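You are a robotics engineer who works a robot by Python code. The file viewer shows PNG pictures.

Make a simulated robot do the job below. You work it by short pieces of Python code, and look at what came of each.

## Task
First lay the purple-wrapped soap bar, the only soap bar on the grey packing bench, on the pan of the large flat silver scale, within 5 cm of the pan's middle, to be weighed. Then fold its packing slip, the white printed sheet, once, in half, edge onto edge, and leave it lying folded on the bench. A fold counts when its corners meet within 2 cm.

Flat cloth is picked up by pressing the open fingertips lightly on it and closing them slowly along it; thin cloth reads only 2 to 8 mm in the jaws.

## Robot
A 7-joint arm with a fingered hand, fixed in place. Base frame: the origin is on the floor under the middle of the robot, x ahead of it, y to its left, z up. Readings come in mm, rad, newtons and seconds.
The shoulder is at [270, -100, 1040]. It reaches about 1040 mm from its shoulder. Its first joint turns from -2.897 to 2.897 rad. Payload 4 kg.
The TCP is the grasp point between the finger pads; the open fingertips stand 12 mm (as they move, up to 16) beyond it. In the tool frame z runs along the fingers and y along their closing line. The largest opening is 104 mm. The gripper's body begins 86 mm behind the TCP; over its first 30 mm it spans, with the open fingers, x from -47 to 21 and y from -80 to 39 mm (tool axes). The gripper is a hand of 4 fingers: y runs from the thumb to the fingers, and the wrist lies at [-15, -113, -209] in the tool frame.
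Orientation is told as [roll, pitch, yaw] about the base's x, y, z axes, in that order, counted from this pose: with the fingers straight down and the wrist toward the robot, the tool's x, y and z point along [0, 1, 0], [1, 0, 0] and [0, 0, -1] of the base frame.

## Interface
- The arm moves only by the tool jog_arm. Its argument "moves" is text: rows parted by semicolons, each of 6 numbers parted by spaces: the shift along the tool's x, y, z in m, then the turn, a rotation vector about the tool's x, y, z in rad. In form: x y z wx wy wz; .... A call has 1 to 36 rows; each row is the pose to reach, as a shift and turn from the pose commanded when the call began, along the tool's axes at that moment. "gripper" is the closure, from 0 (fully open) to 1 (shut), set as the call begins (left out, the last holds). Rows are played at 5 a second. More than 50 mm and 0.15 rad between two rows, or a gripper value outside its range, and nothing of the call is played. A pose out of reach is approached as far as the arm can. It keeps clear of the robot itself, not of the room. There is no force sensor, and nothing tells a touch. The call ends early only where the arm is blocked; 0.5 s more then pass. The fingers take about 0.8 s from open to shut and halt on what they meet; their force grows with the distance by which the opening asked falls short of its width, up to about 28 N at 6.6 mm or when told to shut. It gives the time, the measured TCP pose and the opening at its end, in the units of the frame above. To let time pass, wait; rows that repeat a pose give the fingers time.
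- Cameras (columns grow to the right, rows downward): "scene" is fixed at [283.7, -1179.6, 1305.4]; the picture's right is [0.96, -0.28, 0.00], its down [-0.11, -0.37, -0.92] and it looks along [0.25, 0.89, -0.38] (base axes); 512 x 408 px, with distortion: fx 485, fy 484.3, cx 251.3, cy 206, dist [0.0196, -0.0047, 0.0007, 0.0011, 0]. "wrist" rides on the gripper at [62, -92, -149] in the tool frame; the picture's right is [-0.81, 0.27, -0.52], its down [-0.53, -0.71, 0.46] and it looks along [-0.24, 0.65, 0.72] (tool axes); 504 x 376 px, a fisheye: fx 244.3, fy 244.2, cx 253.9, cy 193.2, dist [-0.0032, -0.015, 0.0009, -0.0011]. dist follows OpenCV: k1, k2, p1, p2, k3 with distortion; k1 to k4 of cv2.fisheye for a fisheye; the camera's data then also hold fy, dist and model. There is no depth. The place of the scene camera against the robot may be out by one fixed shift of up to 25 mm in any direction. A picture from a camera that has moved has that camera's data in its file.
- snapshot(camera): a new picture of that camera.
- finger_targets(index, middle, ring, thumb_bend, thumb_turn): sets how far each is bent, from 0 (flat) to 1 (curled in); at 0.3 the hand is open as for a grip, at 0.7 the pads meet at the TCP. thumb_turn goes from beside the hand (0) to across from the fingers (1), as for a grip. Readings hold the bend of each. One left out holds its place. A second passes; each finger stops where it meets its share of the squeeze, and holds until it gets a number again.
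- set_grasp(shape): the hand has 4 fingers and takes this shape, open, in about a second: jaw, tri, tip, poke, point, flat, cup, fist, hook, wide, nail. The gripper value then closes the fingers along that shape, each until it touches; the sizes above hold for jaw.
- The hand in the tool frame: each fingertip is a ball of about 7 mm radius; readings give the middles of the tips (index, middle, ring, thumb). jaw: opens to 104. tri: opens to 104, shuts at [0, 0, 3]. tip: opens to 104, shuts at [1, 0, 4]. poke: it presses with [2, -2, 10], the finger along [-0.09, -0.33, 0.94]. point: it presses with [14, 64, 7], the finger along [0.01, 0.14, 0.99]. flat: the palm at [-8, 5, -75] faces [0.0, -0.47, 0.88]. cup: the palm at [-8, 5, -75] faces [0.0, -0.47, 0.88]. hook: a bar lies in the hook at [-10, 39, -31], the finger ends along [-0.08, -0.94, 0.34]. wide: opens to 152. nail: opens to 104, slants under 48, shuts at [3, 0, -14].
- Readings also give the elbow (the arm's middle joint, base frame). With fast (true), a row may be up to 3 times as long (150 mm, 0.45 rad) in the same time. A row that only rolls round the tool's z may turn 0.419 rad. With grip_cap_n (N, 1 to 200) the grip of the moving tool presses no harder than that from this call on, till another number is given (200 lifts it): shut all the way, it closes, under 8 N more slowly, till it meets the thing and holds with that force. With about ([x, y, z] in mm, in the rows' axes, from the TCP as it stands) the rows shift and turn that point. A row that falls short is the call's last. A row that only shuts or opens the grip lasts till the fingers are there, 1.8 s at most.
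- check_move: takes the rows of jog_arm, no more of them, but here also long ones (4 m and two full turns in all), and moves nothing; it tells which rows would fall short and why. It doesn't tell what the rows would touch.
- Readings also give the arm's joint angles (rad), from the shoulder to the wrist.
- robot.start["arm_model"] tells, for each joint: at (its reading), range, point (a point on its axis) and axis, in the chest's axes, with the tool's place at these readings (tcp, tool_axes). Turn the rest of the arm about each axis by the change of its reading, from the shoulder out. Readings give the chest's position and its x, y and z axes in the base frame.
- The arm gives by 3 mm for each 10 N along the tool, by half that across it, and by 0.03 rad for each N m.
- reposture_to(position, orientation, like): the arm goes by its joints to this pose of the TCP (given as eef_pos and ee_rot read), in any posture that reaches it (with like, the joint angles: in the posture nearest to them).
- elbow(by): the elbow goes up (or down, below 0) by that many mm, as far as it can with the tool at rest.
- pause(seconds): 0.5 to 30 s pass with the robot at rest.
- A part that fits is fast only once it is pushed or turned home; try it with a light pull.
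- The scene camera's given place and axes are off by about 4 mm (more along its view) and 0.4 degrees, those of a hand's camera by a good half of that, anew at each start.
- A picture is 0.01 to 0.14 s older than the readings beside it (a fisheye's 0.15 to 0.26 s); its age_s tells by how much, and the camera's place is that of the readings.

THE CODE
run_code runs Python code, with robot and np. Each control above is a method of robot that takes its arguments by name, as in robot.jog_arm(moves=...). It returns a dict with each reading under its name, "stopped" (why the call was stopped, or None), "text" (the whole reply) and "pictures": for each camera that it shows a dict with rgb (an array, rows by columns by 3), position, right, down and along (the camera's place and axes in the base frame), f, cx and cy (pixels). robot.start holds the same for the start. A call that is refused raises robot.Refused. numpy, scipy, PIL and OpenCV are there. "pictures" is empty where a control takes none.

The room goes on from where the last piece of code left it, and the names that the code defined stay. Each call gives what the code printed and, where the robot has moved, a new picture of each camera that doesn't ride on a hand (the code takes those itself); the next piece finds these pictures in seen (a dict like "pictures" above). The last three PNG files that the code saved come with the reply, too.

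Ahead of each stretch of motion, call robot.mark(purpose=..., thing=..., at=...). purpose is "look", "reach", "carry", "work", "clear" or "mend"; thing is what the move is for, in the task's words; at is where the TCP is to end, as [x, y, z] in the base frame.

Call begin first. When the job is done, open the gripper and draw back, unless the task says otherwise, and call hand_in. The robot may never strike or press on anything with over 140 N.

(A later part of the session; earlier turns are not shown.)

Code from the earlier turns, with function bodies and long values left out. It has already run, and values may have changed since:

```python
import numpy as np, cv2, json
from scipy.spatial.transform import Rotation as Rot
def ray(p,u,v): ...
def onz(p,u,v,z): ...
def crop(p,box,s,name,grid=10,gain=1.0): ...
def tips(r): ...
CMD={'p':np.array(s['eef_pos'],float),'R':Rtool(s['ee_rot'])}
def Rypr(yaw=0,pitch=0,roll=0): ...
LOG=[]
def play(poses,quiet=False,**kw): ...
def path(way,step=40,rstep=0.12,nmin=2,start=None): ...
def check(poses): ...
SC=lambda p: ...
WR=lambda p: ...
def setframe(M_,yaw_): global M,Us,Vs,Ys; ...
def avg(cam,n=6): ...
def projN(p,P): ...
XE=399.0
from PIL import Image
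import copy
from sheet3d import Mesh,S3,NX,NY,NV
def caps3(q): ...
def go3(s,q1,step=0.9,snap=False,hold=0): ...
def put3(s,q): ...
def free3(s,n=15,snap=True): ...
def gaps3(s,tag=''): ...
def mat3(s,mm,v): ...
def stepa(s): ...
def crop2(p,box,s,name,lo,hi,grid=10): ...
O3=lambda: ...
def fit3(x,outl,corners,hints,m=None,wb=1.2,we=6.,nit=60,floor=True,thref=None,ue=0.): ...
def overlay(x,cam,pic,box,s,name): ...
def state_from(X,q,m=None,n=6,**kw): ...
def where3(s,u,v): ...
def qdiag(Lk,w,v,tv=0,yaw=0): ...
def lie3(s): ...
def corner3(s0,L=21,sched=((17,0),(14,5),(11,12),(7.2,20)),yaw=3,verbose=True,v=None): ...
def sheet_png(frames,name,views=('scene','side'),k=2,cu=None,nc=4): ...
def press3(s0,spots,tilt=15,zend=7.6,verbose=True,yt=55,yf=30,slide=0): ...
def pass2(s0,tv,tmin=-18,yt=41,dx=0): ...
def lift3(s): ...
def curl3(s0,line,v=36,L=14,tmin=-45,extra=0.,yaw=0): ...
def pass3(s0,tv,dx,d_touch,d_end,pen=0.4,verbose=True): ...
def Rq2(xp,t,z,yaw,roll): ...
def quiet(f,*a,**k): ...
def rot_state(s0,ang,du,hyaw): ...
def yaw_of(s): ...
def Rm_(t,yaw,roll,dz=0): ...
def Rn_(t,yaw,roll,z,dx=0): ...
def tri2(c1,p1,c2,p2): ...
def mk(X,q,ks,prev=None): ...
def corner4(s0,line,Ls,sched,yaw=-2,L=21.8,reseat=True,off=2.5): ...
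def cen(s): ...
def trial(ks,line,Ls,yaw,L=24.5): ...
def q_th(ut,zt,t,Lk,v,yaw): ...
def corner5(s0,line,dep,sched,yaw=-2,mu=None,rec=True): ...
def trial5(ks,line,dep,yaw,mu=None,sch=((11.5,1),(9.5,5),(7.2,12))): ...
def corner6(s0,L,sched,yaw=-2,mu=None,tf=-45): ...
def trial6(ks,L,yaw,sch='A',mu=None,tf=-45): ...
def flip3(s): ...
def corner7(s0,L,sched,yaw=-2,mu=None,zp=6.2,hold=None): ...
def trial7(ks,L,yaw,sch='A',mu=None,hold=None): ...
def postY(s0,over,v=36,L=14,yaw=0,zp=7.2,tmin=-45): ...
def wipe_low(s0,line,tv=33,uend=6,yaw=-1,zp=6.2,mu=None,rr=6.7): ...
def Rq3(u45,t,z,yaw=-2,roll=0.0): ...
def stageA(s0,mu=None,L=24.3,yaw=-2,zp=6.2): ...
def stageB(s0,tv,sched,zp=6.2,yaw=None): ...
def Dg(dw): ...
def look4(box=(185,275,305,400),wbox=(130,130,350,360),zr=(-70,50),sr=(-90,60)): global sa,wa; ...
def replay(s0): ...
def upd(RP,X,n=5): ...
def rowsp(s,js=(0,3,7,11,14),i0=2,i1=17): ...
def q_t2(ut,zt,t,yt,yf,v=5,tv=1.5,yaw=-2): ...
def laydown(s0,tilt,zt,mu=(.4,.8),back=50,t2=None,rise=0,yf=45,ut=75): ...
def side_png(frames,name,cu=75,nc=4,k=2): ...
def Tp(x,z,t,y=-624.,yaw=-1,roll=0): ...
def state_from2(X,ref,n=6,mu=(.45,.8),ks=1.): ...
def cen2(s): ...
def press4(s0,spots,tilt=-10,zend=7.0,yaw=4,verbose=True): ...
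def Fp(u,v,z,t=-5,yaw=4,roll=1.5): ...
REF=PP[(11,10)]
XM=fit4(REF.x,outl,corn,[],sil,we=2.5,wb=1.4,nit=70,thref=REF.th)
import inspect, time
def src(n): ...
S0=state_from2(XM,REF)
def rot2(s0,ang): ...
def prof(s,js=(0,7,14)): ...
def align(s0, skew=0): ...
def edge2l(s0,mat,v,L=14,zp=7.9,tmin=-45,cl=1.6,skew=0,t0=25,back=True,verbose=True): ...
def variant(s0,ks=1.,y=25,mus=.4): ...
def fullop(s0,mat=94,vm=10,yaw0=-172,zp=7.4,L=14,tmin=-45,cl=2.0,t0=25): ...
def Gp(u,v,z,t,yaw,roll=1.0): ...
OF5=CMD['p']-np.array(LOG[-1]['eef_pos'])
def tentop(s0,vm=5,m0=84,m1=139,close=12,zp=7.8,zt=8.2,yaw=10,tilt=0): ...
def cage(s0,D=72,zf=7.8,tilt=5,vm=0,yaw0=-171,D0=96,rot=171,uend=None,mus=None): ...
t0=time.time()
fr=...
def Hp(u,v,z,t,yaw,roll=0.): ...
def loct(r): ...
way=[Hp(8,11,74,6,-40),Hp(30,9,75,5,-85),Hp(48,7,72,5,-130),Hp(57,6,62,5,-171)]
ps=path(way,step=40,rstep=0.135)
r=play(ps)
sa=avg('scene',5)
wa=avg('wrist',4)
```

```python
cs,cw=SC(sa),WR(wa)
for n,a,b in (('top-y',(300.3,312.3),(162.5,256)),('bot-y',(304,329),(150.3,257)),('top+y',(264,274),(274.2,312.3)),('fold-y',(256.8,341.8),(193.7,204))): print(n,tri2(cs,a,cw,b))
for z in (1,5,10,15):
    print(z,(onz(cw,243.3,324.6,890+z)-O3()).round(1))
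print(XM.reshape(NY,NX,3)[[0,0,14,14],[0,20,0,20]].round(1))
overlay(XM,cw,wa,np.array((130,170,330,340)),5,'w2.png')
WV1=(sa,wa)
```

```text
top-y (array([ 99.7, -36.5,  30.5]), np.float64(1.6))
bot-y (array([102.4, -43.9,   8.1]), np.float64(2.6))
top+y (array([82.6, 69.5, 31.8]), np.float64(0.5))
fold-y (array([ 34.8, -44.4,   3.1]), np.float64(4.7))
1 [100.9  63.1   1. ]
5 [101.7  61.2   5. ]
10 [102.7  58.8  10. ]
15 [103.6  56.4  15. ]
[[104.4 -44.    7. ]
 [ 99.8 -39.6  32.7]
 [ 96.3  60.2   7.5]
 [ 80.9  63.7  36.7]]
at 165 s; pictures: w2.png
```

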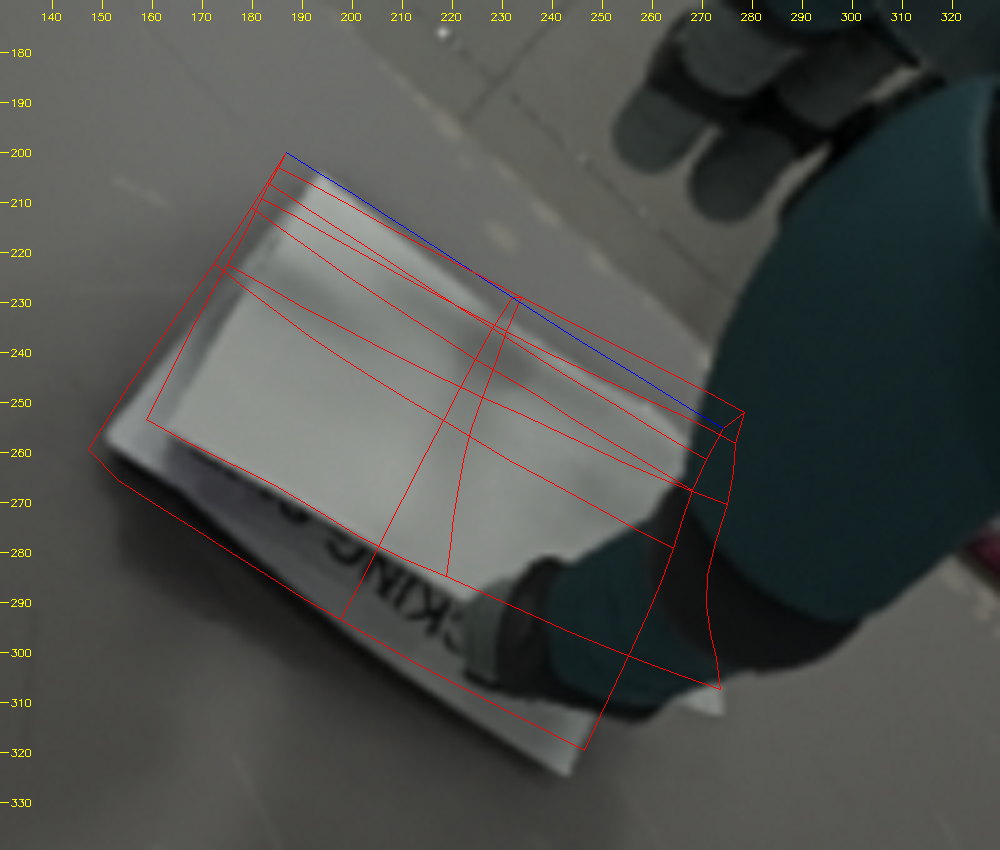

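```python
OF5=CMD['p']-np.array(r['eef_pos']); print(OF5, 'COM-fold',(S0.x[:,0].mean()-S0.grid()[7,7:14,0].min()).round(1))
robot.mark(purpose='reach',thing='packing slip',at=[XE+57.5,M[1]+8,905.5])
r=play(path([Hp(57.5,8,15.5,5,-172)],step=18))
print(loct(r))
r=play([(CMD['p'],CMD['R'])]*3,gripper=0.47)
print(loct(r))
sa=avg('scene',5); wa=avg('wrist',4); crop(sa,(200,240,320,365),7,'c2.png',grid=10,gain=1.15); crop2(wa,(130,110,370,340),4,'w2.png',10,200)
```

```text
[ 2.40036728 -1.07883505 -0.5076581 ] COM-fold 34.9
{'t': 166.1, 'eef_pos': [456.5, -622.1, 905.4], 'ee_rot': [0.0, 0.089, -3.0], 'width': 72.1, 'bend': [0.42, 0.42, 0.42, 0.43, 0.99], 'stopped': None}
 tips [[414.7, -633.7, 897.5], [412.4, -617.5, 898.1], [409.3, -601.4, 901.2], [500.2, -616.1, 906.4]] 
 q [0.25, 1.148, -1.377, 1.766, 0.634, 1.094, 1.279] cmd [ 458.9 -623.2  905. ]
[[15.7, -3.6, 7.5], [13.4, 12.7, 8.1], [10.3, 28.8, 11.2], [101.2, 14.1, 16.4]]
{'t': 167.5, 'eef_pos': [456.6, -621.9, 905.5], 'ee_rot': [0.0, 0.089, -3.0], 'width': 54.4, 'bend': [0.49, 0.49, 0.49, 0.5, 1.0], 'stopped': None}
 tips [[423.8, -632.7, 898.4], [420.8, -616.3, 898.5], [418.6, -600.2, 902.4], [491.2, -616.6, 905.0]] 
 q [0.25, 1.148, -1.377, 1.766, 0.634, 1.096, 1.279] cmd [ 458.9 -623.2  905. ]
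[[24.8, -2.6, 8.4], [21.8, 13.9, 8.5], [19.6, 29.9, 12.4], [92.2, 13.6, 15.0]]
at 168 s; pictures: scene, c2.png, w2.png
```

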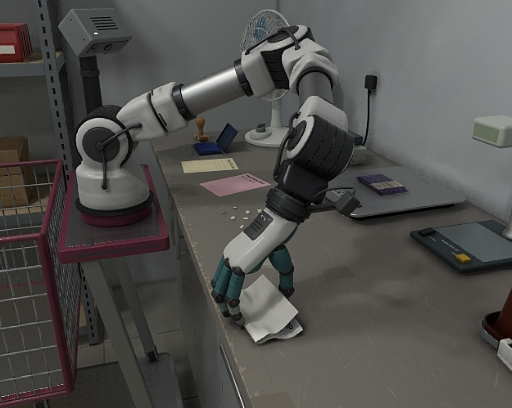

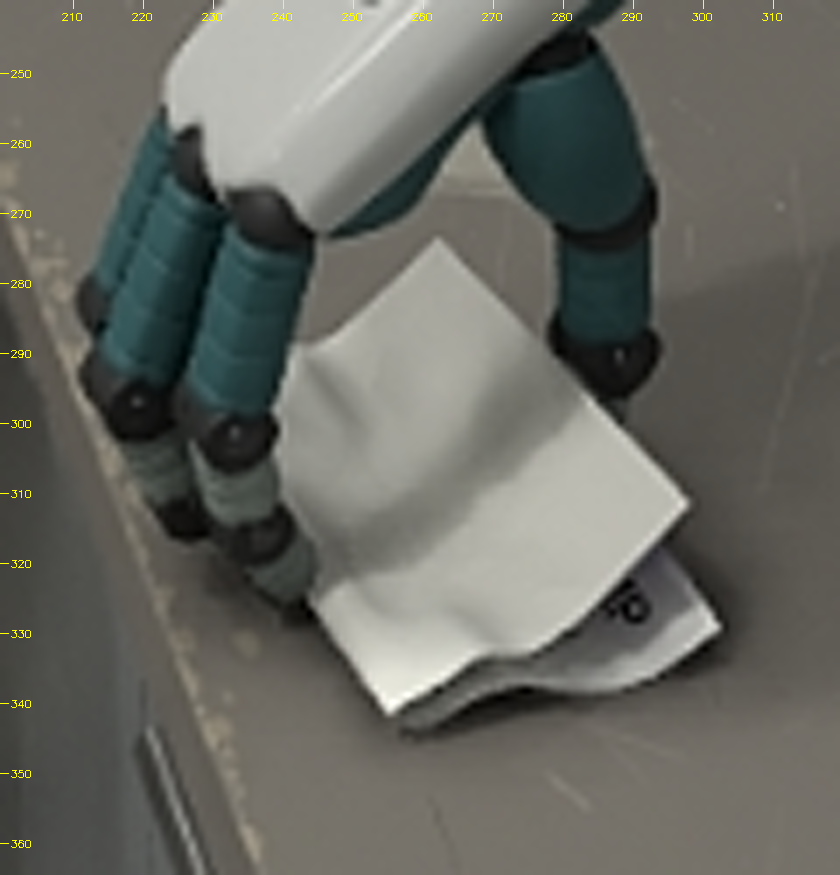

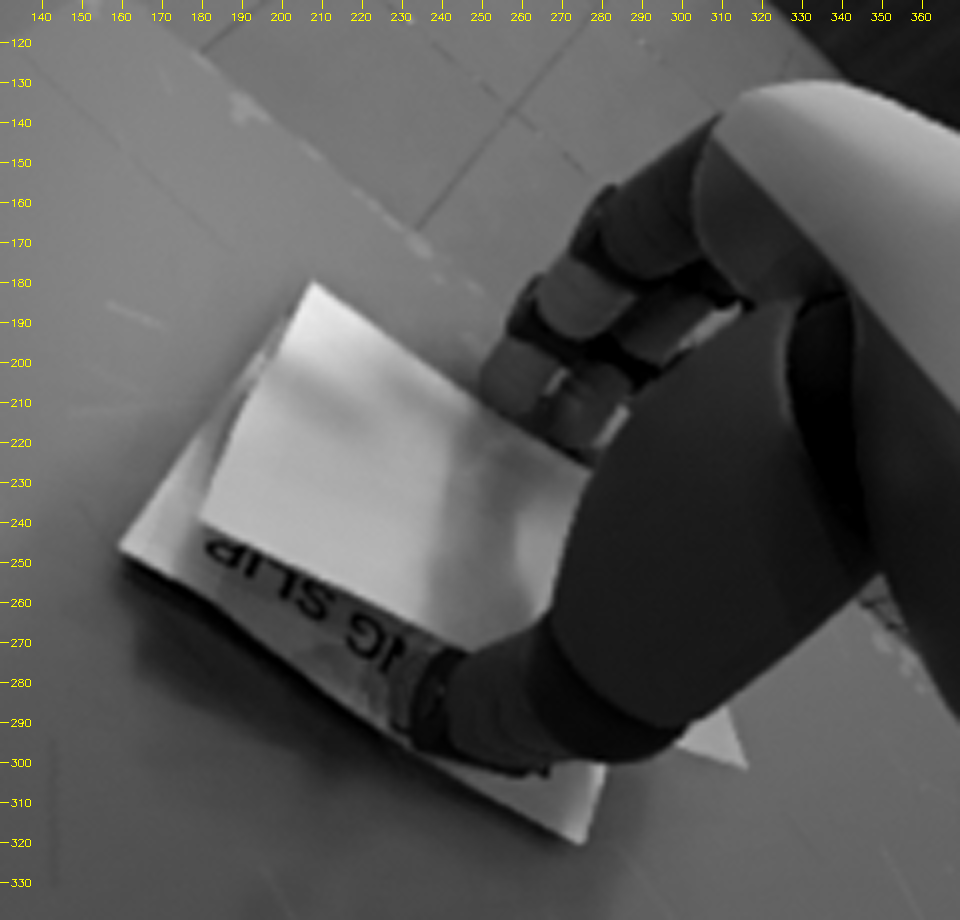

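```python
robot.mark(purpose='mend',thing='packing slip',at=[XE+55,M[1]+8,905])
way=[Hp(57.5,8,15.2,5,-150),Hp(57,8,15.2,5,-120),Hp(55,8,15.2,5,-85)]
ps=[(CMD['p'],CMD['R'])]+path(way,step=30,rstep=0.12); check(ps)
r=play(ps,gripper=0.51)
print(loct(r))
sa=avg('scene',5); wa=avg('wrist',4); crop(sa,(200,240,320,365),7,'c2.png',grid=10,gain=1.15); crop2(wa,(130,110,370,340),4,'w2.png',10,200)
```

```text
every row is in reach
fingertips at the last pose, as now bent (base frame): [[464.0, -655.0, 899.0], [447.0, -657.0, 899.0], [431.0, -659.0, 903.0], [452.0, -587.0, 906.0]]
{'t': 170.8, 'eef_pos': [453.6, -621.5, 906.3], 'ee_rot': [-0.003, 0.091, -1.483], 'width': 51.2, 'bend': [0.5, 0.5, 0.5, 0.5, 1.0], 'stopped': None}
 tips [[462.5, -653.4, 899.3], [445.3, -655.2, 899.6], [429.8, -655.8, 902.7], [450.6, -587.6, 906.4]] 
 q [0.848, 0.45, -0.44, 2.115, 0.456, 0.08, -0.157] cmd [ 456.4 -623.2  904.7]
[[63.5, -23.3, 9.3], [46.3, -25.0, 9.6], [30.8, -25.7, 12.7], [51.6, 42.6, 16.4]]
at 171 s; pictures: scene, c2.png, w2.png
```

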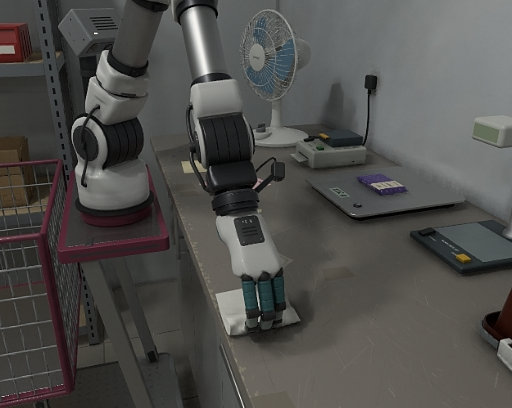

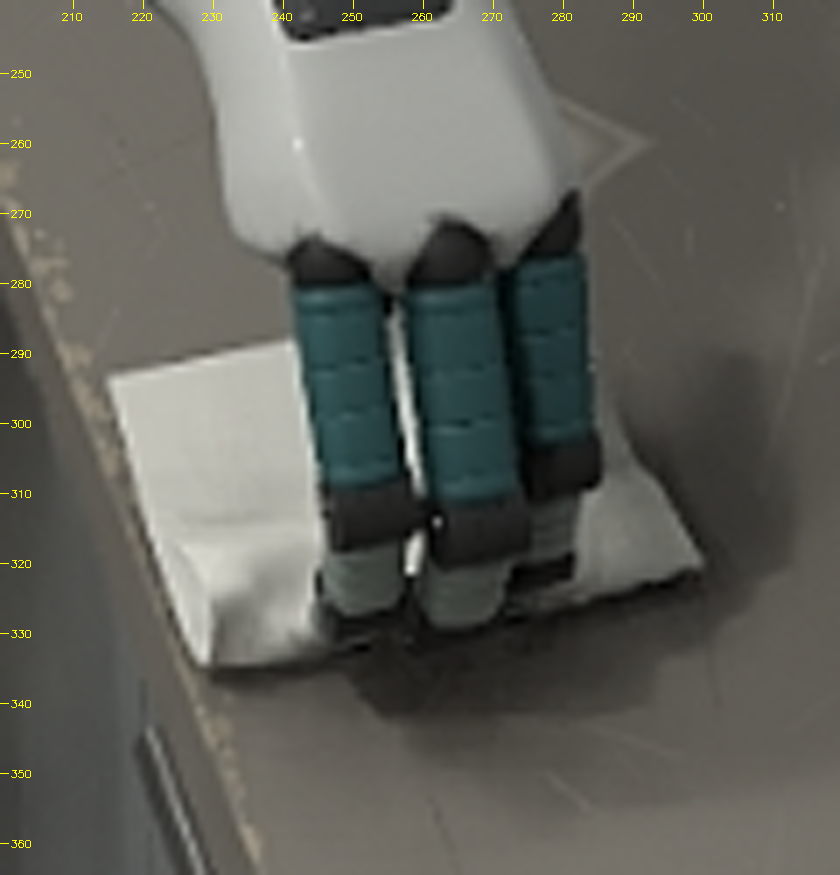

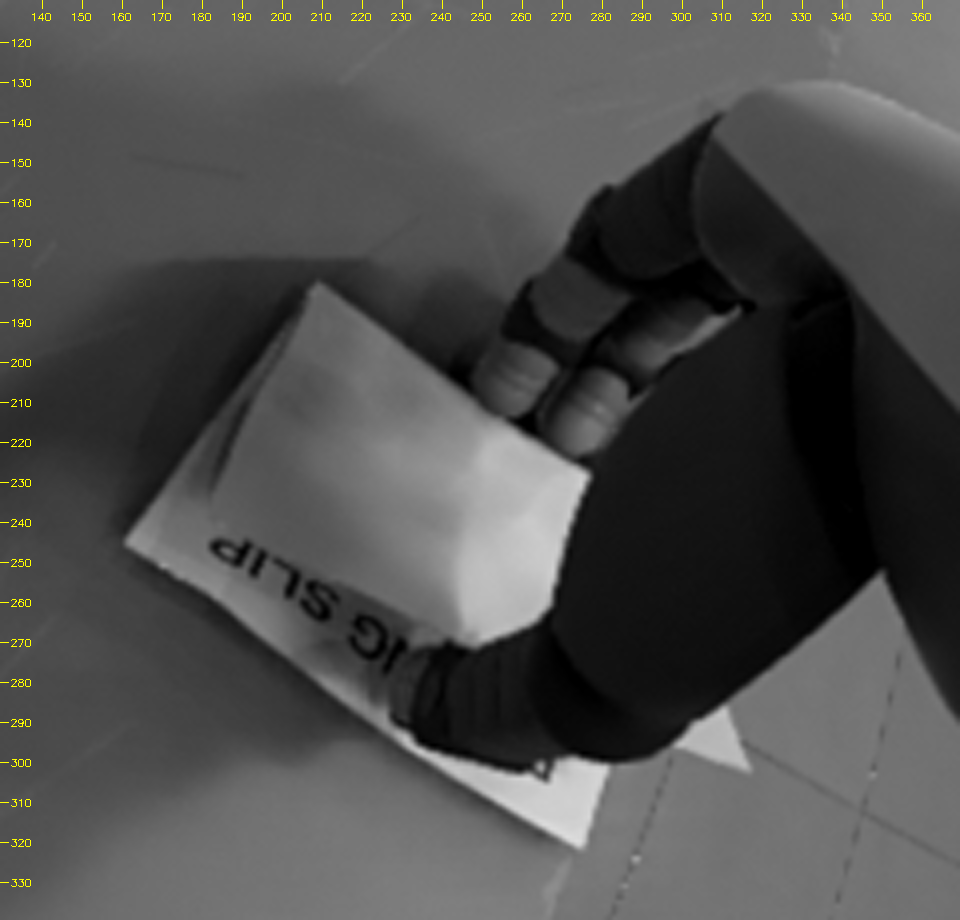

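```python
OF5=CMD['p']-np.array(r['eef_pos'])+[-0.4,0.1,0.5]; print(OF5)
way=[Hp(49,10,15.2,5,-55),Hp(39,12,15.2,5,-22),Hp(25,14,15.2,5,2)]
ps=path(way,step=12,rstep=0.11); print(len(ps))
# check the later rock from this posture as well
check(ps[::2]+[ps[-1],Hp(10,6,40,25,0),Hp(6,6,17,25,0),Hp(0,6,10,-10,0),Hp(2,6,1,-45,0)])
robot.mark(purpose='mend',thing='packing slip',at=[XE+25,M[1]+14,905])
r=play(ps)
print(loct(r))
sa=avg('scene',5); wa=avg('wrist',4); crop(sa,(175,240,295,365),7,'c2.png',grid=10,gain=1.15); crop2(wa,(130,110,370,340),4,'w2.png',10,200)
```

```text
[ 2.40036728 -1.63411685 -1.1076581 ]
14
every row is in reach
fingertips at the last pose, as now bent (base frame): [[429.0, -619.0, 912.0], [429.0, -636.0, 912.0], [426.0, -652.0, 914.0], [381.0, -625.0, 866.0]]
{'t': 174.2, 'eef_pos': [423.5, -617.9, 905.8], 'ee_rot': [-0.001, 0.088, 0.034], 'width': 51.2, 'bend': [0.5, 0.5, 0.5, 0.5, 1.0], 'stopped': None}
 tips [[455.9, -610.7, 898.9], [456.7, -628.0, 899.2], [456.5, -643.5, 902.3], [389.5, -619.1, 905.8]] 
 q [2.114, 0.752, 0.913, 1.864, -0.035, 0.66, -1.393] cmd [ 426.4 -617.8  904.1]
[[56.9, 19.5, 8.9], [57.7, 2.2, 9.2], [57.5, -13.3, 12.3], [-9.5, 11.1, 15.8]]
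at 174 s; pictures: scene, c2.png, w2.png
```

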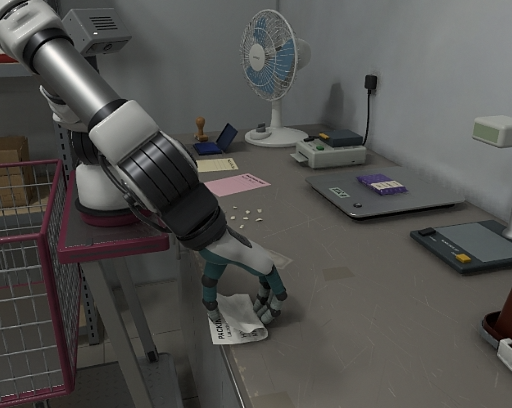

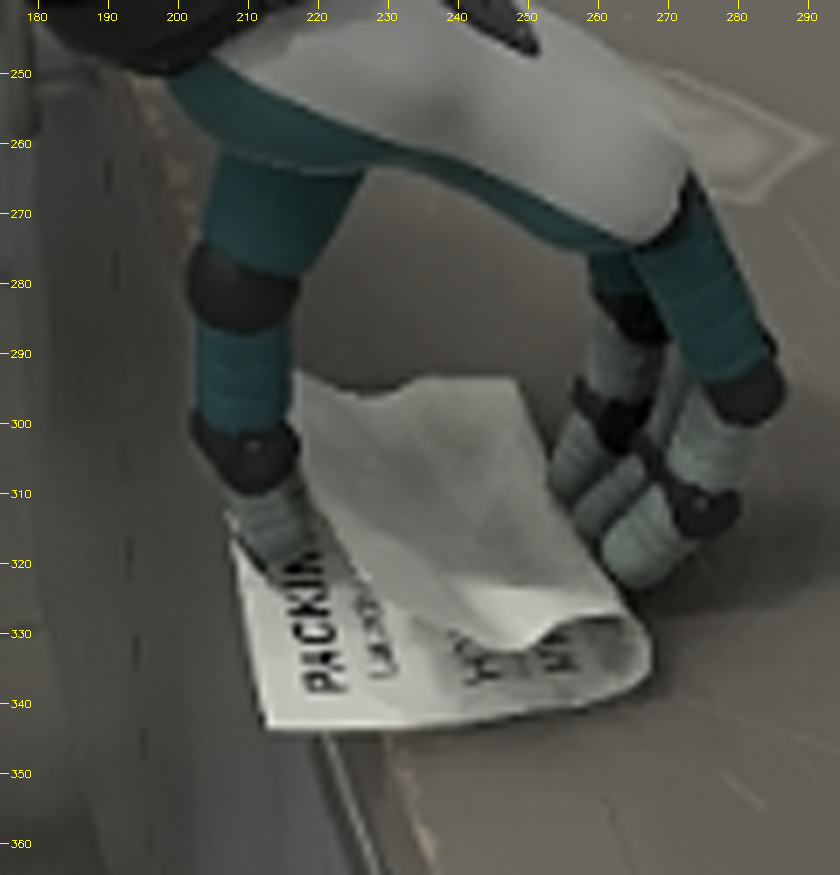

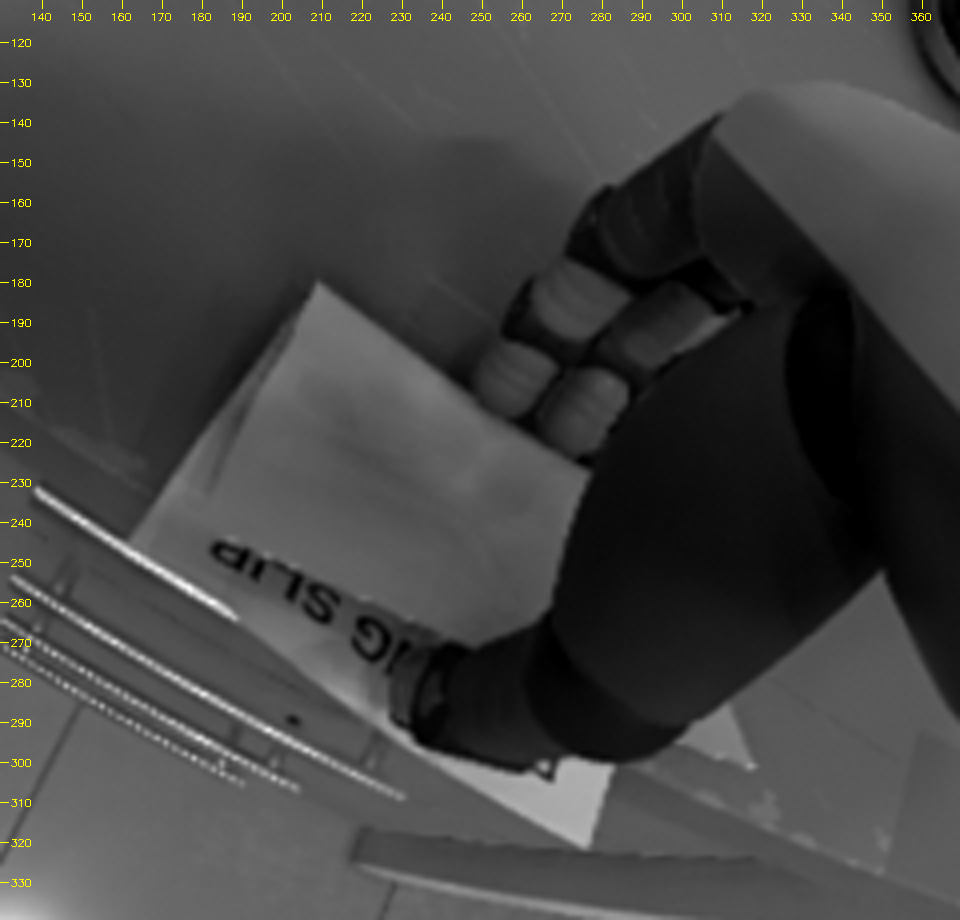

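```python
AM=robot.start['arm_model']
def fk(q):
    P=np.array(AM['point'],float); A=np.array(AM['axis'],float); T=np.array(AM['tcp'],float); RT=np.array(AM['tool_axes']).T
    for i in range(7):
        R=Rot.from_rotvec(A[i]*(q[i]-AM['at'][i])).as_matrix(); o=P[i].copy()
        P[i+1:]=(P[i+1:]-o)@R.T+o; A[i+1:]=A[i+1:]@R.T; T=R@(T-o)+o; RT=R@RT
    c=np.array(r['chest position']); C=np.array(r['chest axes']).T
    return P@C.T+c,A@C.T,C@T+c,C@RT
def ik(q,p,R,n=20):
    q=np.array(q,float)
    for _ in range(n):
        P,A,T,RT=fk(q); e=np.r_[(p-T)/1000,Rot.from_matrix(R@RT.T).as_rotvec()]
        J=np.vstack([np.cross(A,(T-P)/1000).T,A.T]); q+=J.T@np.linalg.solve(J@J.T+1e-6*np.eye(6),e)
    return q
print('now elbow',r['elbow'])
for L_ in LOG:
    if L_['ee_rot'][1]<-0.7: print(L_['t'],L_['ee_rot'],L_['joint angles'],L_['elbow'],fk(L_['joint angles'])[0][4:].round(0).tolist())
q=r['joint angles']
for t in (5,15,25,15,5,-5,-15,-25,-35,-45):
    q=ik(q,*Hp(2,6,10,t,0)); 
    if t in (25,-5,-45): print(t,q.round(2),fk(q)[0][3:].round(0).tolist())
Image.fromarray(cv2.resize(np.clip(WV1[1]['rgb']*1.3,0,255).astype(np.uint8),None,fx=2.4,fy=2.4)).save('wf.png')
Image.fromarray(cv2.resize(np.clip(sa['rgb']*1.2,0,255).astype(np.uint8),None,fx=2.4,fy=2.4)).save('full.png')
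```

```text
now elbow [137.2, -379.4, 1332.7]
138.3 [0.001, -0.788, -0.031] [2.089, 0.946, 0.457, 1.855, 1.164, 1.204, -2.648] [105.4, -424.7, 1260.0] [[118.0, -515.0, 1169.0], [177.0, -630.0, 948.0], [247.0, -632.0, 939.0]]
139.8 [0.005, -0.782, -0.038] [2.094, 0.935, 0.452, 1.855, 1.157, 1.208, -2.639] [104.3, -425.1, 1260.8] [[116.0, -513.0, 1173.0], [172.0, -630.0, 953.0], [242.0, -632.0, 943.0]]
141.4 [0.005, -0.782, -0.038] [2.105, 0.922, 0.45, 1.861, 1.152, 1.218, -2.63] [102.4, -418.2, 1264.5] [[113.0, -509.0, 1178.0], [166.0, -628.0, 958.0], [235.0, -630.0, 948.0]]
142.9 [0.005, -0.782, -0.038] [2.114, 0.909, 0.447, 1.859, 1.145, 1.232, -2.618] [101.7, -411.6, 1271.7] [[109.0, -506.0, 1184.0], [159.0, -628.0, 965.0], [229.0, -630.0, 955.0]]
144.2 [0.003, -0.782, -0.038] [2.117, 0.904, 0.447, 1.859, 1.143, 1.237, -2.615] [100.1, -414.7, 1276.5] [[108.0, -505.0, 1186.0], [158.0, -628.0, 967.0], [227.0, -630.0, 957.0]]
145.7 [0.001, -0.786, -0.034] [2.175, 0.831, 0.433, 1.843, 1.103, 1.328, -2.543] [92.1, -388.3, 1300.6] [[89.0, -486.0, 1218.0], [117.0, -627.0, 1006.0], [187.0, -629.0, 997.0]]
149.0 [0.001, -0.874, -0.02] [2.004, 0.941, 0.522, 1.878, 1.295, 1.183, -2.681] [136.0, -439.1, 1262.3] [[165.0, -525.0, 1173.0], [250.0, -632.0, 957.0], [319.0, -634.0, 954.0]]
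150.2 [0.001, -0.874, -0.02] [2.004, 0.941, 0.522, 1.878, 1.295, 1.183, -2.679] [136.1, -438.9, 1261.7] [[165.0, -525.0, 1173.0], [250.0, -632.0, 957.0], [319.0, -634.0, 954.0]]
25 [ 1.8   0.65  0.62  1.8  -0.23  0.74 -1.13] [[227.0, -380.0, 1358.0], [278.0, -484.0, 1305.0], [389.0, -641.0, 1136.0], [404.0, -641.0, 1068.0]]
-5 [ 2.26  0.87  0.99  1.86  0.07  0.65 -1.55] [[82.0, -382.0, 1298.0], [134.0, -487.0, 1247.0], [272.0, -641.0, 1097.0], [319.0, -641.0, 1045.0]]
-45 [ 2.55  1.43  1.26  1.83  0.22  0.75 -1.91] [[-57.0, -369.0, 1088.0], [-1.0, -476.0, 1051.0], [175.0, -641.0, 967.0], [245.0, -641.0, 957.0]]
at 174 s; pictures: wf.png, full.png
```

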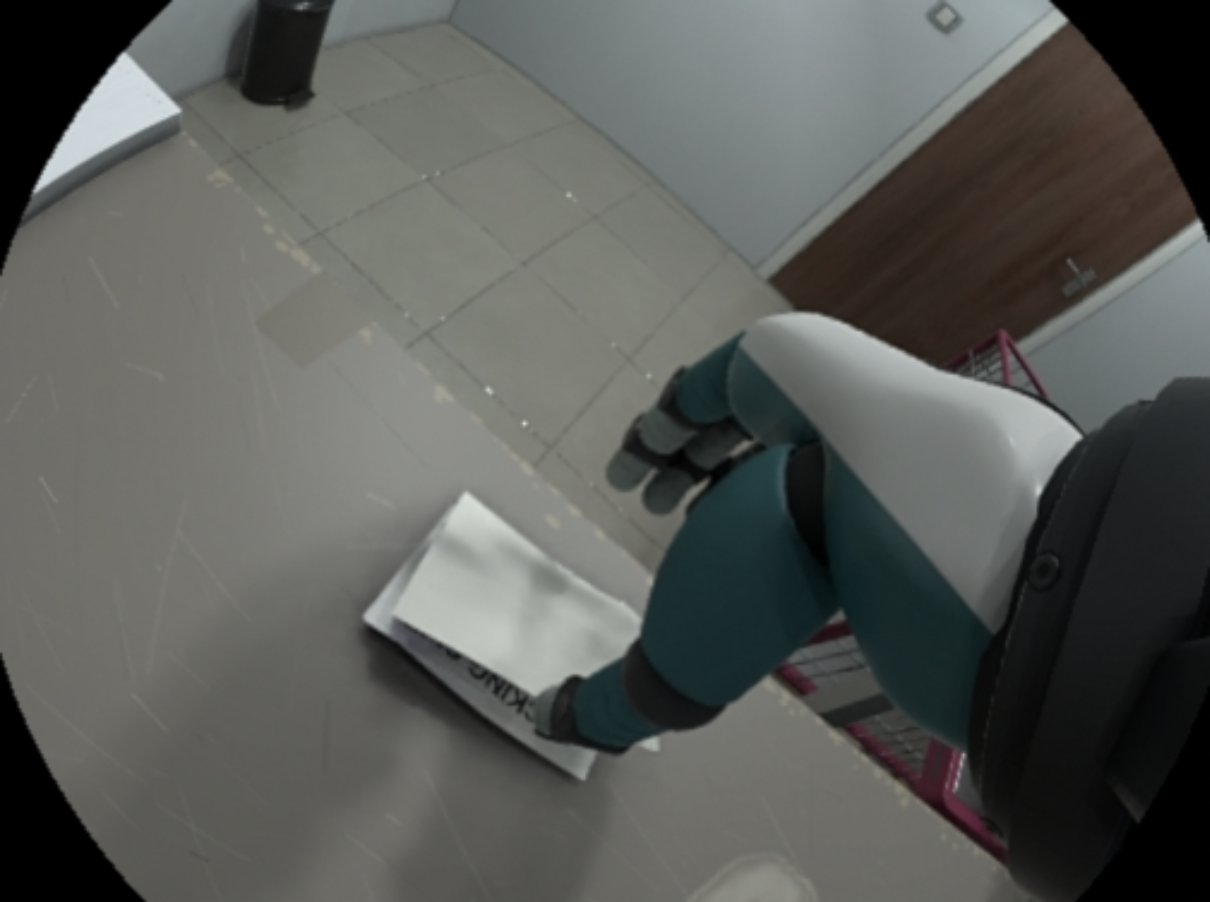

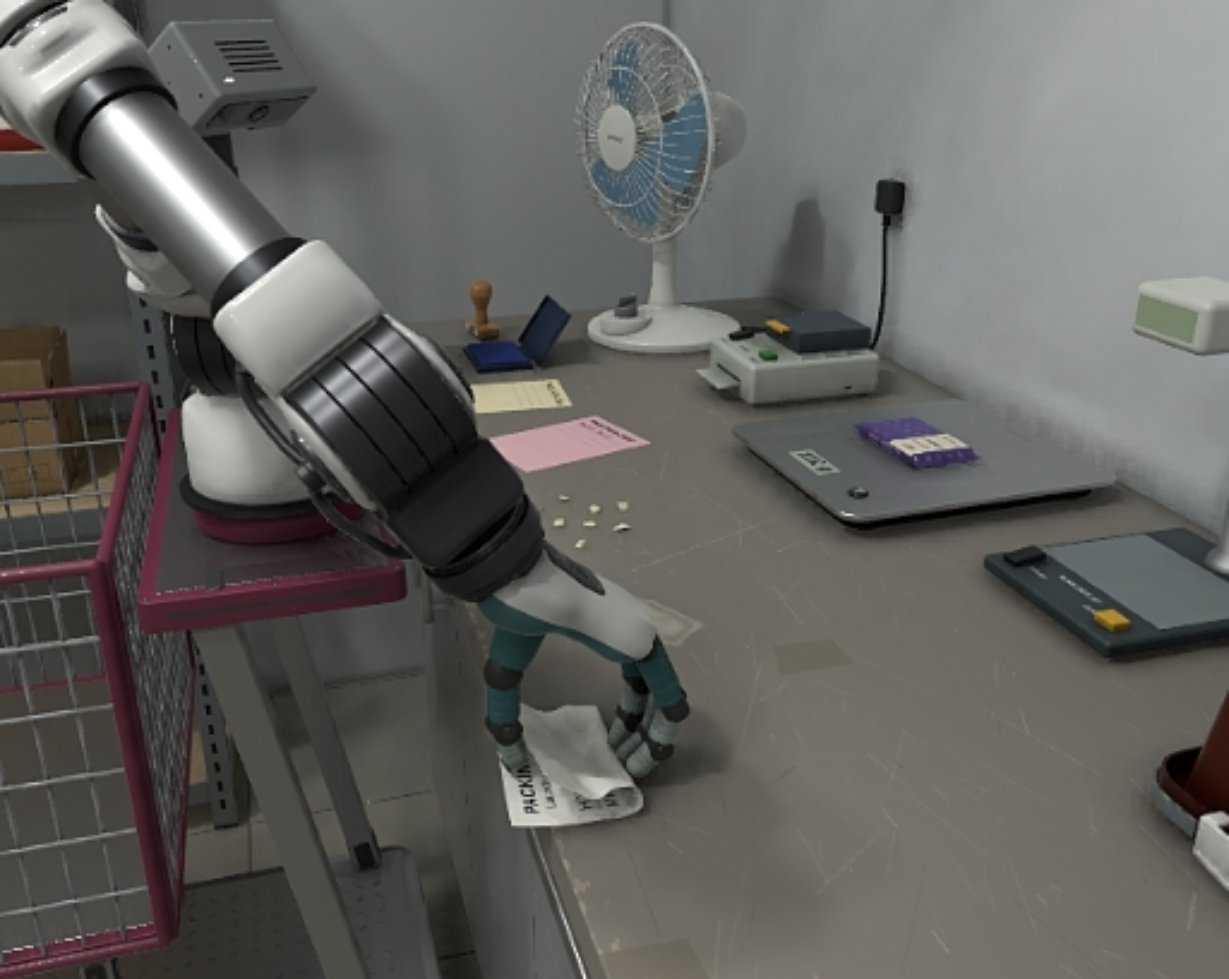

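```python
cs=SC(sa); o=np.array(cs['position']); d1,d2=ray(cs,41,237),ray(cs,59,162)
for z in (900,930,960,1000): print(z,(o+d1*(z-o[2])/d1[2]).round(0),(o+d2*(z-o[2])/d2[2]).round(0))
WV2=(sa,wa)
OF5=CMD['p']-np.array(r['eef_pos']); print(OF5)
robot.mark(purpose='clear',thing='packing slip',at=[XE+20,M[1]+8,945])
ps=[(CMD['p'],CMD['R'])]*3+path([Hp(23.5,12.3,30,7,2),Hp(22,9,56,17,1)],step=16,rstep=0.08)
r=play(ps,gripper=0.2)
print(loct(r),r['elbow'])
sa=avg('scene',5); wa=avg('wrist',4); crop(sa,(185,260,285,360),9,'c2.png',grid=10,gain=1.15); crop2(wa,(130,140,350,350),4,'w2.png',10,200)
```

```text
900 [ 130. -278.  900.] [127. 210. 900.]
930 [ 142. -344.  930.] [139. 108. 930.]
960 [ 153. -411.  960.] [151.   5. 960.]
1000 [ 169. -499. 1000.] [ 166. -131. 1000.]
[ 2.90036728  0.11060135 -1.7076581 ]
{'t': 176.6, 'eef_pos': [421.5, -620.1, 945.9], 'ee_rot': [-0.006, 0.299, 0.011], 'width': 82.1, 'bend': [0.38, 0.38, 0.38, 0.39, 0.98], 'stopped': None}
 tips [[466.3, -613.6, 927.4], [467.4, -629.8, 928.4], [468.8, -646.8, 931.7], [373.7, -620.5, 958.0]] 
 q [1.953, 0.607, 0.789, 1.805, -0.119, 0.78, -1.218] cmd [ 423.9 -621.   944.3]
[[67.3, 16.5, 37.4], [68.4, 0.3, 38.4], [69.8, -16.6, 41.7], [-25.3, 9.6, 68.0]] [196.8, -355.7, 1371.8]
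at 177 s; pictures: scene, c2.png, w2.png
```

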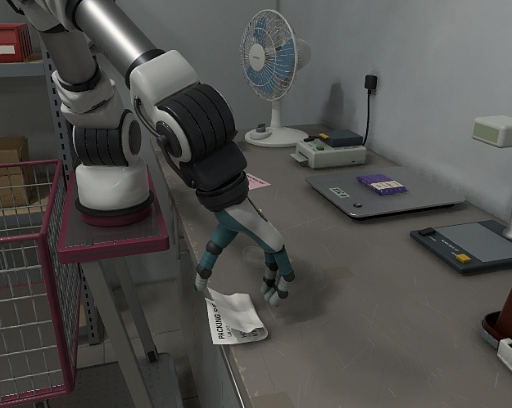

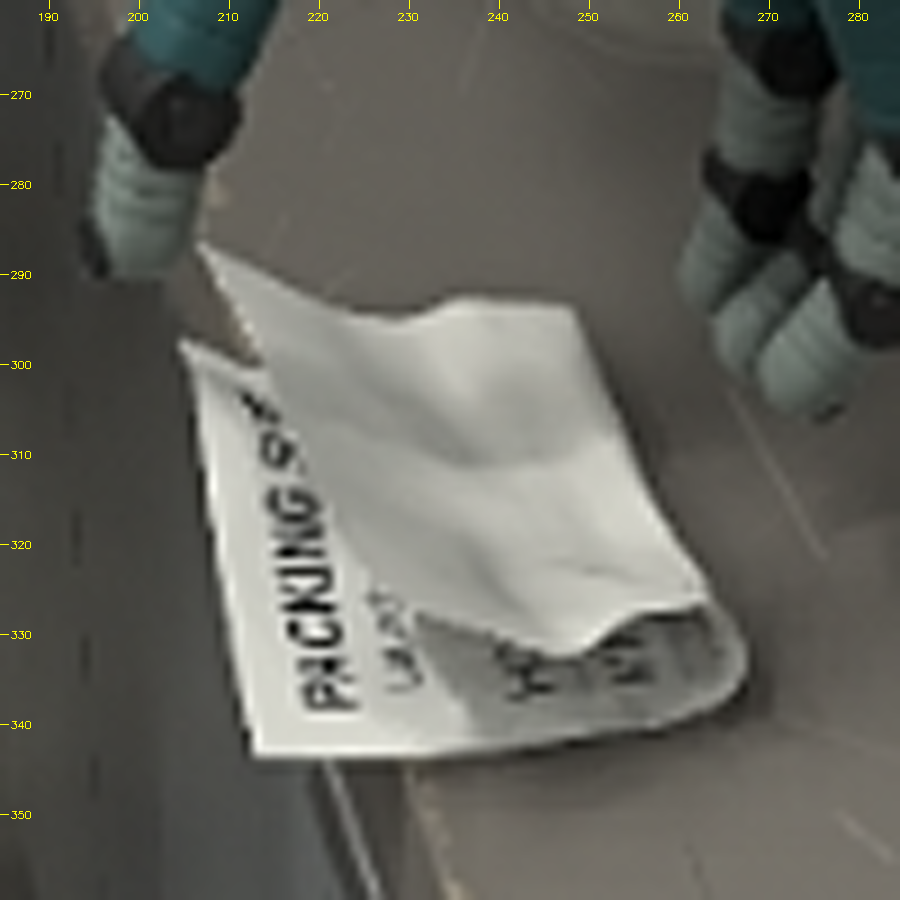

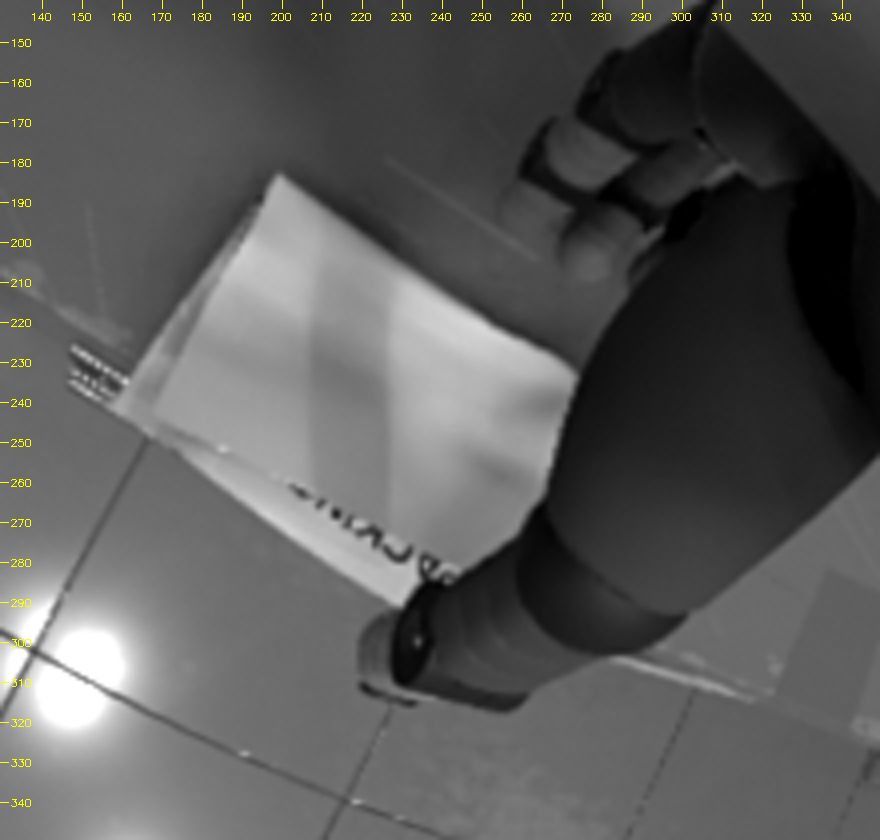

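```python
def desc(o,d=0):
    if isinstance(o,dict): return 'cam' if 'position' in o else 'dict'
    if isinstance(o,np.ndarray): return 'arr%s%s'%(o.shape,o.ravel()[:4].round(1).tolist())
    if isinstance(o,(list,tuple)):
        if len(o)>8: return '%s%d[%s,...]'%(type(o).__name__,len(o),desc(o[0],d+1))
        return '('+', '.join(desc(q,d+1) for q in o)+')'
    return repr(o)
for n in ['outl','corn','hints','sil']:
    if n in globals():
        print(n)
        for q in globals()[n]: print('   ',desc(q))
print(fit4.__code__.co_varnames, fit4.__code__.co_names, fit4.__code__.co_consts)
crop(sa,(195,275,275,355),12,'c2.png',grid=5,gain=1.25)
```

```text
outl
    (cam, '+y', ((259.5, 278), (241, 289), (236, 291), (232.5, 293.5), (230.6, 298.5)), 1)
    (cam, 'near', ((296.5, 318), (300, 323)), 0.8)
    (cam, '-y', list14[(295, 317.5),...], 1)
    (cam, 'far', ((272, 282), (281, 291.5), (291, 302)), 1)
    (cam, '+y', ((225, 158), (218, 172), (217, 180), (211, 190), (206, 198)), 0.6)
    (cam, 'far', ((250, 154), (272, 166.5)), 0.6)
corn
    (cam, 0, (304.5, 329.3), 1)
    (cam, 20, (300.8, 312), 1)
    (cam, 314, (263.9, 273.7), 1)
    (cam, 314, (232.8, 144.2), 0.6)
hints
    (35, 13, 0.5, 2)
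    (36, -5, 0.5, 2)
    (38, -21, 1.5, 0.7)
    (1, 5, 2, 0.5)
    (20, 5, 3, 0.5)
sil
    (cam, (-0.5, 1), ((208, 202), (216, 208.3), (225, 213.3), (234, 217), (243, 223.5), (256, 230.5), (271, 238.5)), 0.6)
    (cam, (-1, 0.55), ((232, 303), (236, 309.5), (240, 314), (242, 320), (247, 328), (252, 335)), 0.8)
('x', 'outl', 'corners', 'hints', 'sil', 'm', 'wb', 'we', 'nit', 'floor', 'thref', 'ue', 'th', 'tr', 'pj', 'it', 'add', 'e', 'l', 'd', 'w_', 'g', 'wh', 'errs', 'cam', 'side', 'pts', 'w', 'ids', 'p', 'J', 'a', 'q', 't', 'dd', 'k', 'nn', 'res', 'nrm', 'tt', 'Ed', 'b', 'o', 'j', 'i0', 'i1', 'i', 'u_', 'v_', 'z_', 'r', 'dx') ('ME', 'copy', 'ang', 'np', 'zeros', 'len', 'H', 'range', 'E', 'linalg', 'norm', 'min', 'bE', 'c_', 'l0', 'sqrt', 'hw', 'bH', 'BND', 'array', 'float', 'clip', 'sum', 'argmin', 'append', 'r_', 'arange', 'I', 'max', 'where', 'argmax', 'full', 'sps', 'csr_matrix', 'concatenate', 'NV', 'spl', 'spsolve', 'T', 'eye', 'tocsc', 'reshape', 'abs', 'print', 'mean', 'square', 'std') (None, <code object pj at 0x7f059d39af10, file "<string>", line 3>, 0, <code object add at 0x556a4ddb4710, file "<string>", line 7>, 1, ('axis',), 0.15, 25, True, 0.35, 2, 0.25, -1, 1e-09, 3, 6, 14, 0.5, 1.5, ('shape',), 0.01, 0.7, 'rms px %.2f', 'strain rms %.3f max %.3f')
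at 177 s; pictures: c2.png
```

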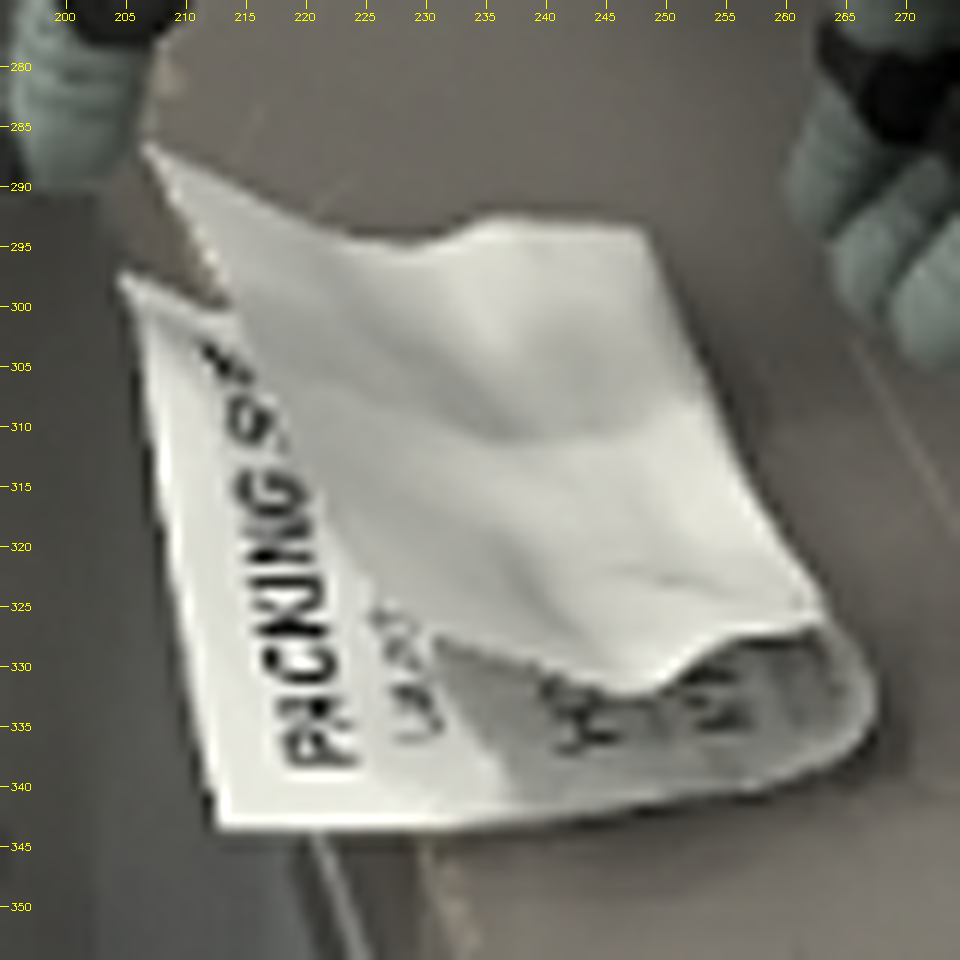

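```python
cs,cw=SC(sa),WR(wa); cs1,cw1=SC(WV1[0]),WR(WV1[1])
print('bot-y',tri2(cs,(204.3,297),cw,(157.5,241.5)),'top-y',tri2(cs,(206.6,286.3),cw,(167,245)),'fold-y',tri2(cs,(248,293.6),cw,(199,182.7)))
from scipy.optimize import least_squares
def rig(p,X): 
    Rz=Rot.from_euler('z',p[2],degrees=True).as_matrix(); return (X-[57,8,0])@Rz.T+[p[0],p[1],0]
old={0:np.array([102.4,-43.9,8.1]),20:np.array([99.7,-36.5,30.5]),314:np.array([82.6,69.5,31.8]),294:np.array([101.7,61.2,5])}
new=[(cs,0,(204.3,297)),(cw,0,(157.5,241.5)),(cs,20,(206.6,286.3)),(cw,20,(167,245)),(cs,294,(212.3,343.5)),(cs,314,(230.7,327.3))]
f=lambda p:np.concatenate([projN(c,rig(p,old[i][None])+O3())[0]-px for c,i,px in new])
so=least_squares(f,[24,12,174]); print(so.x.round(1),so.fun.round(1)); PR=so.x
def movecam(c,p):
    Rz=Rot.from_euler('z',p[2],degrees=True).as_matrix(); q=dict(c)
    q['position']=rig(p,(np.array(c['position'])-O3())[None])[0]+O3()
    for k in ('right','down','along'): q[k]=Rz@np.array(c[k])
    return q
c1s,c1w=movecam(cs1,PR),movecam(cw1,PR)
outl=[(cs,'+y',((235,329),(240,330.5),(245,332.3),(248.5,332.3),(252,330),(255,328),(259,327.3),(262.5,326.3),(265.5,329),(267.5,332.5),(266.5,336),(263,338.3),(257,340.3),(248,341.7),(238,343),(228,343.5),(220,343.5)),1),
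 (cs,'-y',((212,289.3),(217,292),(222,294),(229,295),(232,294.2),(236,292.5),(242,293),(247.5,293.6),(209,298.7),(213,300.7)),1),
 (cs,'far',((210,293.5),(214,301),(219,311),(225,321)),0.7),(cs,'near',((206,305),(208,317),(210,330)),0.8),
 (c1s,'-y',((295,317.5),(288,324),(281,330),(276,332.7),(269,333.3),(263,337),(257,341.7),(260.5,343.7),(267,340.7),(275,337.5),(282,338.5),(290,338),(297,334)),0.8),
 (c1s,'+y',((257,280.3),(250,286.5),(246,288.5),(242,288.6),(238,290.5)),0.8),
 (cw,'-y',((196,186.5),(188,197),(178,211),(168,226),(192,195),(186,210),(178,224)),0.5),(cw,'near',((175,254),(200,272),(228,290)),0.6),(cw,'far',((186,252),(205,260.5)),0.4)]
corn=[(c,i,px,1 if c is cs else .6) for c,i,px in new]+[(c1s,20,(300.3,312.3),1),(c1s,0,(304,329),1),(c1s,314,(264,274),1),(c1w,20,(162.5,256),.6),(c1w,0,(150.3,257),.6),(c1w,314,(274.2,312.3),.6),(c1w,294,(243.3,324.6),.6)]
sil=[(cs,(1,-0.45),((250.5,300),(253.5,307.5),(256.5,315),(261,322.5)),0.8),(cw,(0.55,-0.85),((210,190),(225,200.5),(240,211.5),(255,221),(270,229)),0.6)]
X0=rig(PR,XM); 
XN=fit4(X0,outl,corn,[],sil,we=2.5,wb=1.4,thref=REF.th)
print(XN.reshape(NY,NX,3)[[0,0,14,14],[0,20,0,20]].round(1))
overlay(XN,cs,sa,np.array((195,275,275,355)),12,'c2.png'); overlay(XN,cw,wa,np.array((140,160,320,330)),5,'w2.png')
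```

```text
bot-y (array([-11.5,  67.1,   9.4]), np.float64(0.8)) top-y (array([-9.8, 59.6, 32.1]), np.float64(1.7)) fold-y (array([55.2, 62.7,  6.1]), np.float64(0.7))
[ 29.6  12.4 175.7] [ 0.   0.6 -1.   0.5 -0.5  0.9  0.2 -1.2  1.9  0.3 -1.5  1.5]
rms px 0.81 strain rms 0.004 max 0.019
[[-11.8  67.9   9.5]
 [ -9.9  59.9  31.5]
 [-20.4 -36.4   5.5]
 [ -0.3 -45.4  33.6]]
at 177 s; pictures: c2.png, w2.png
```

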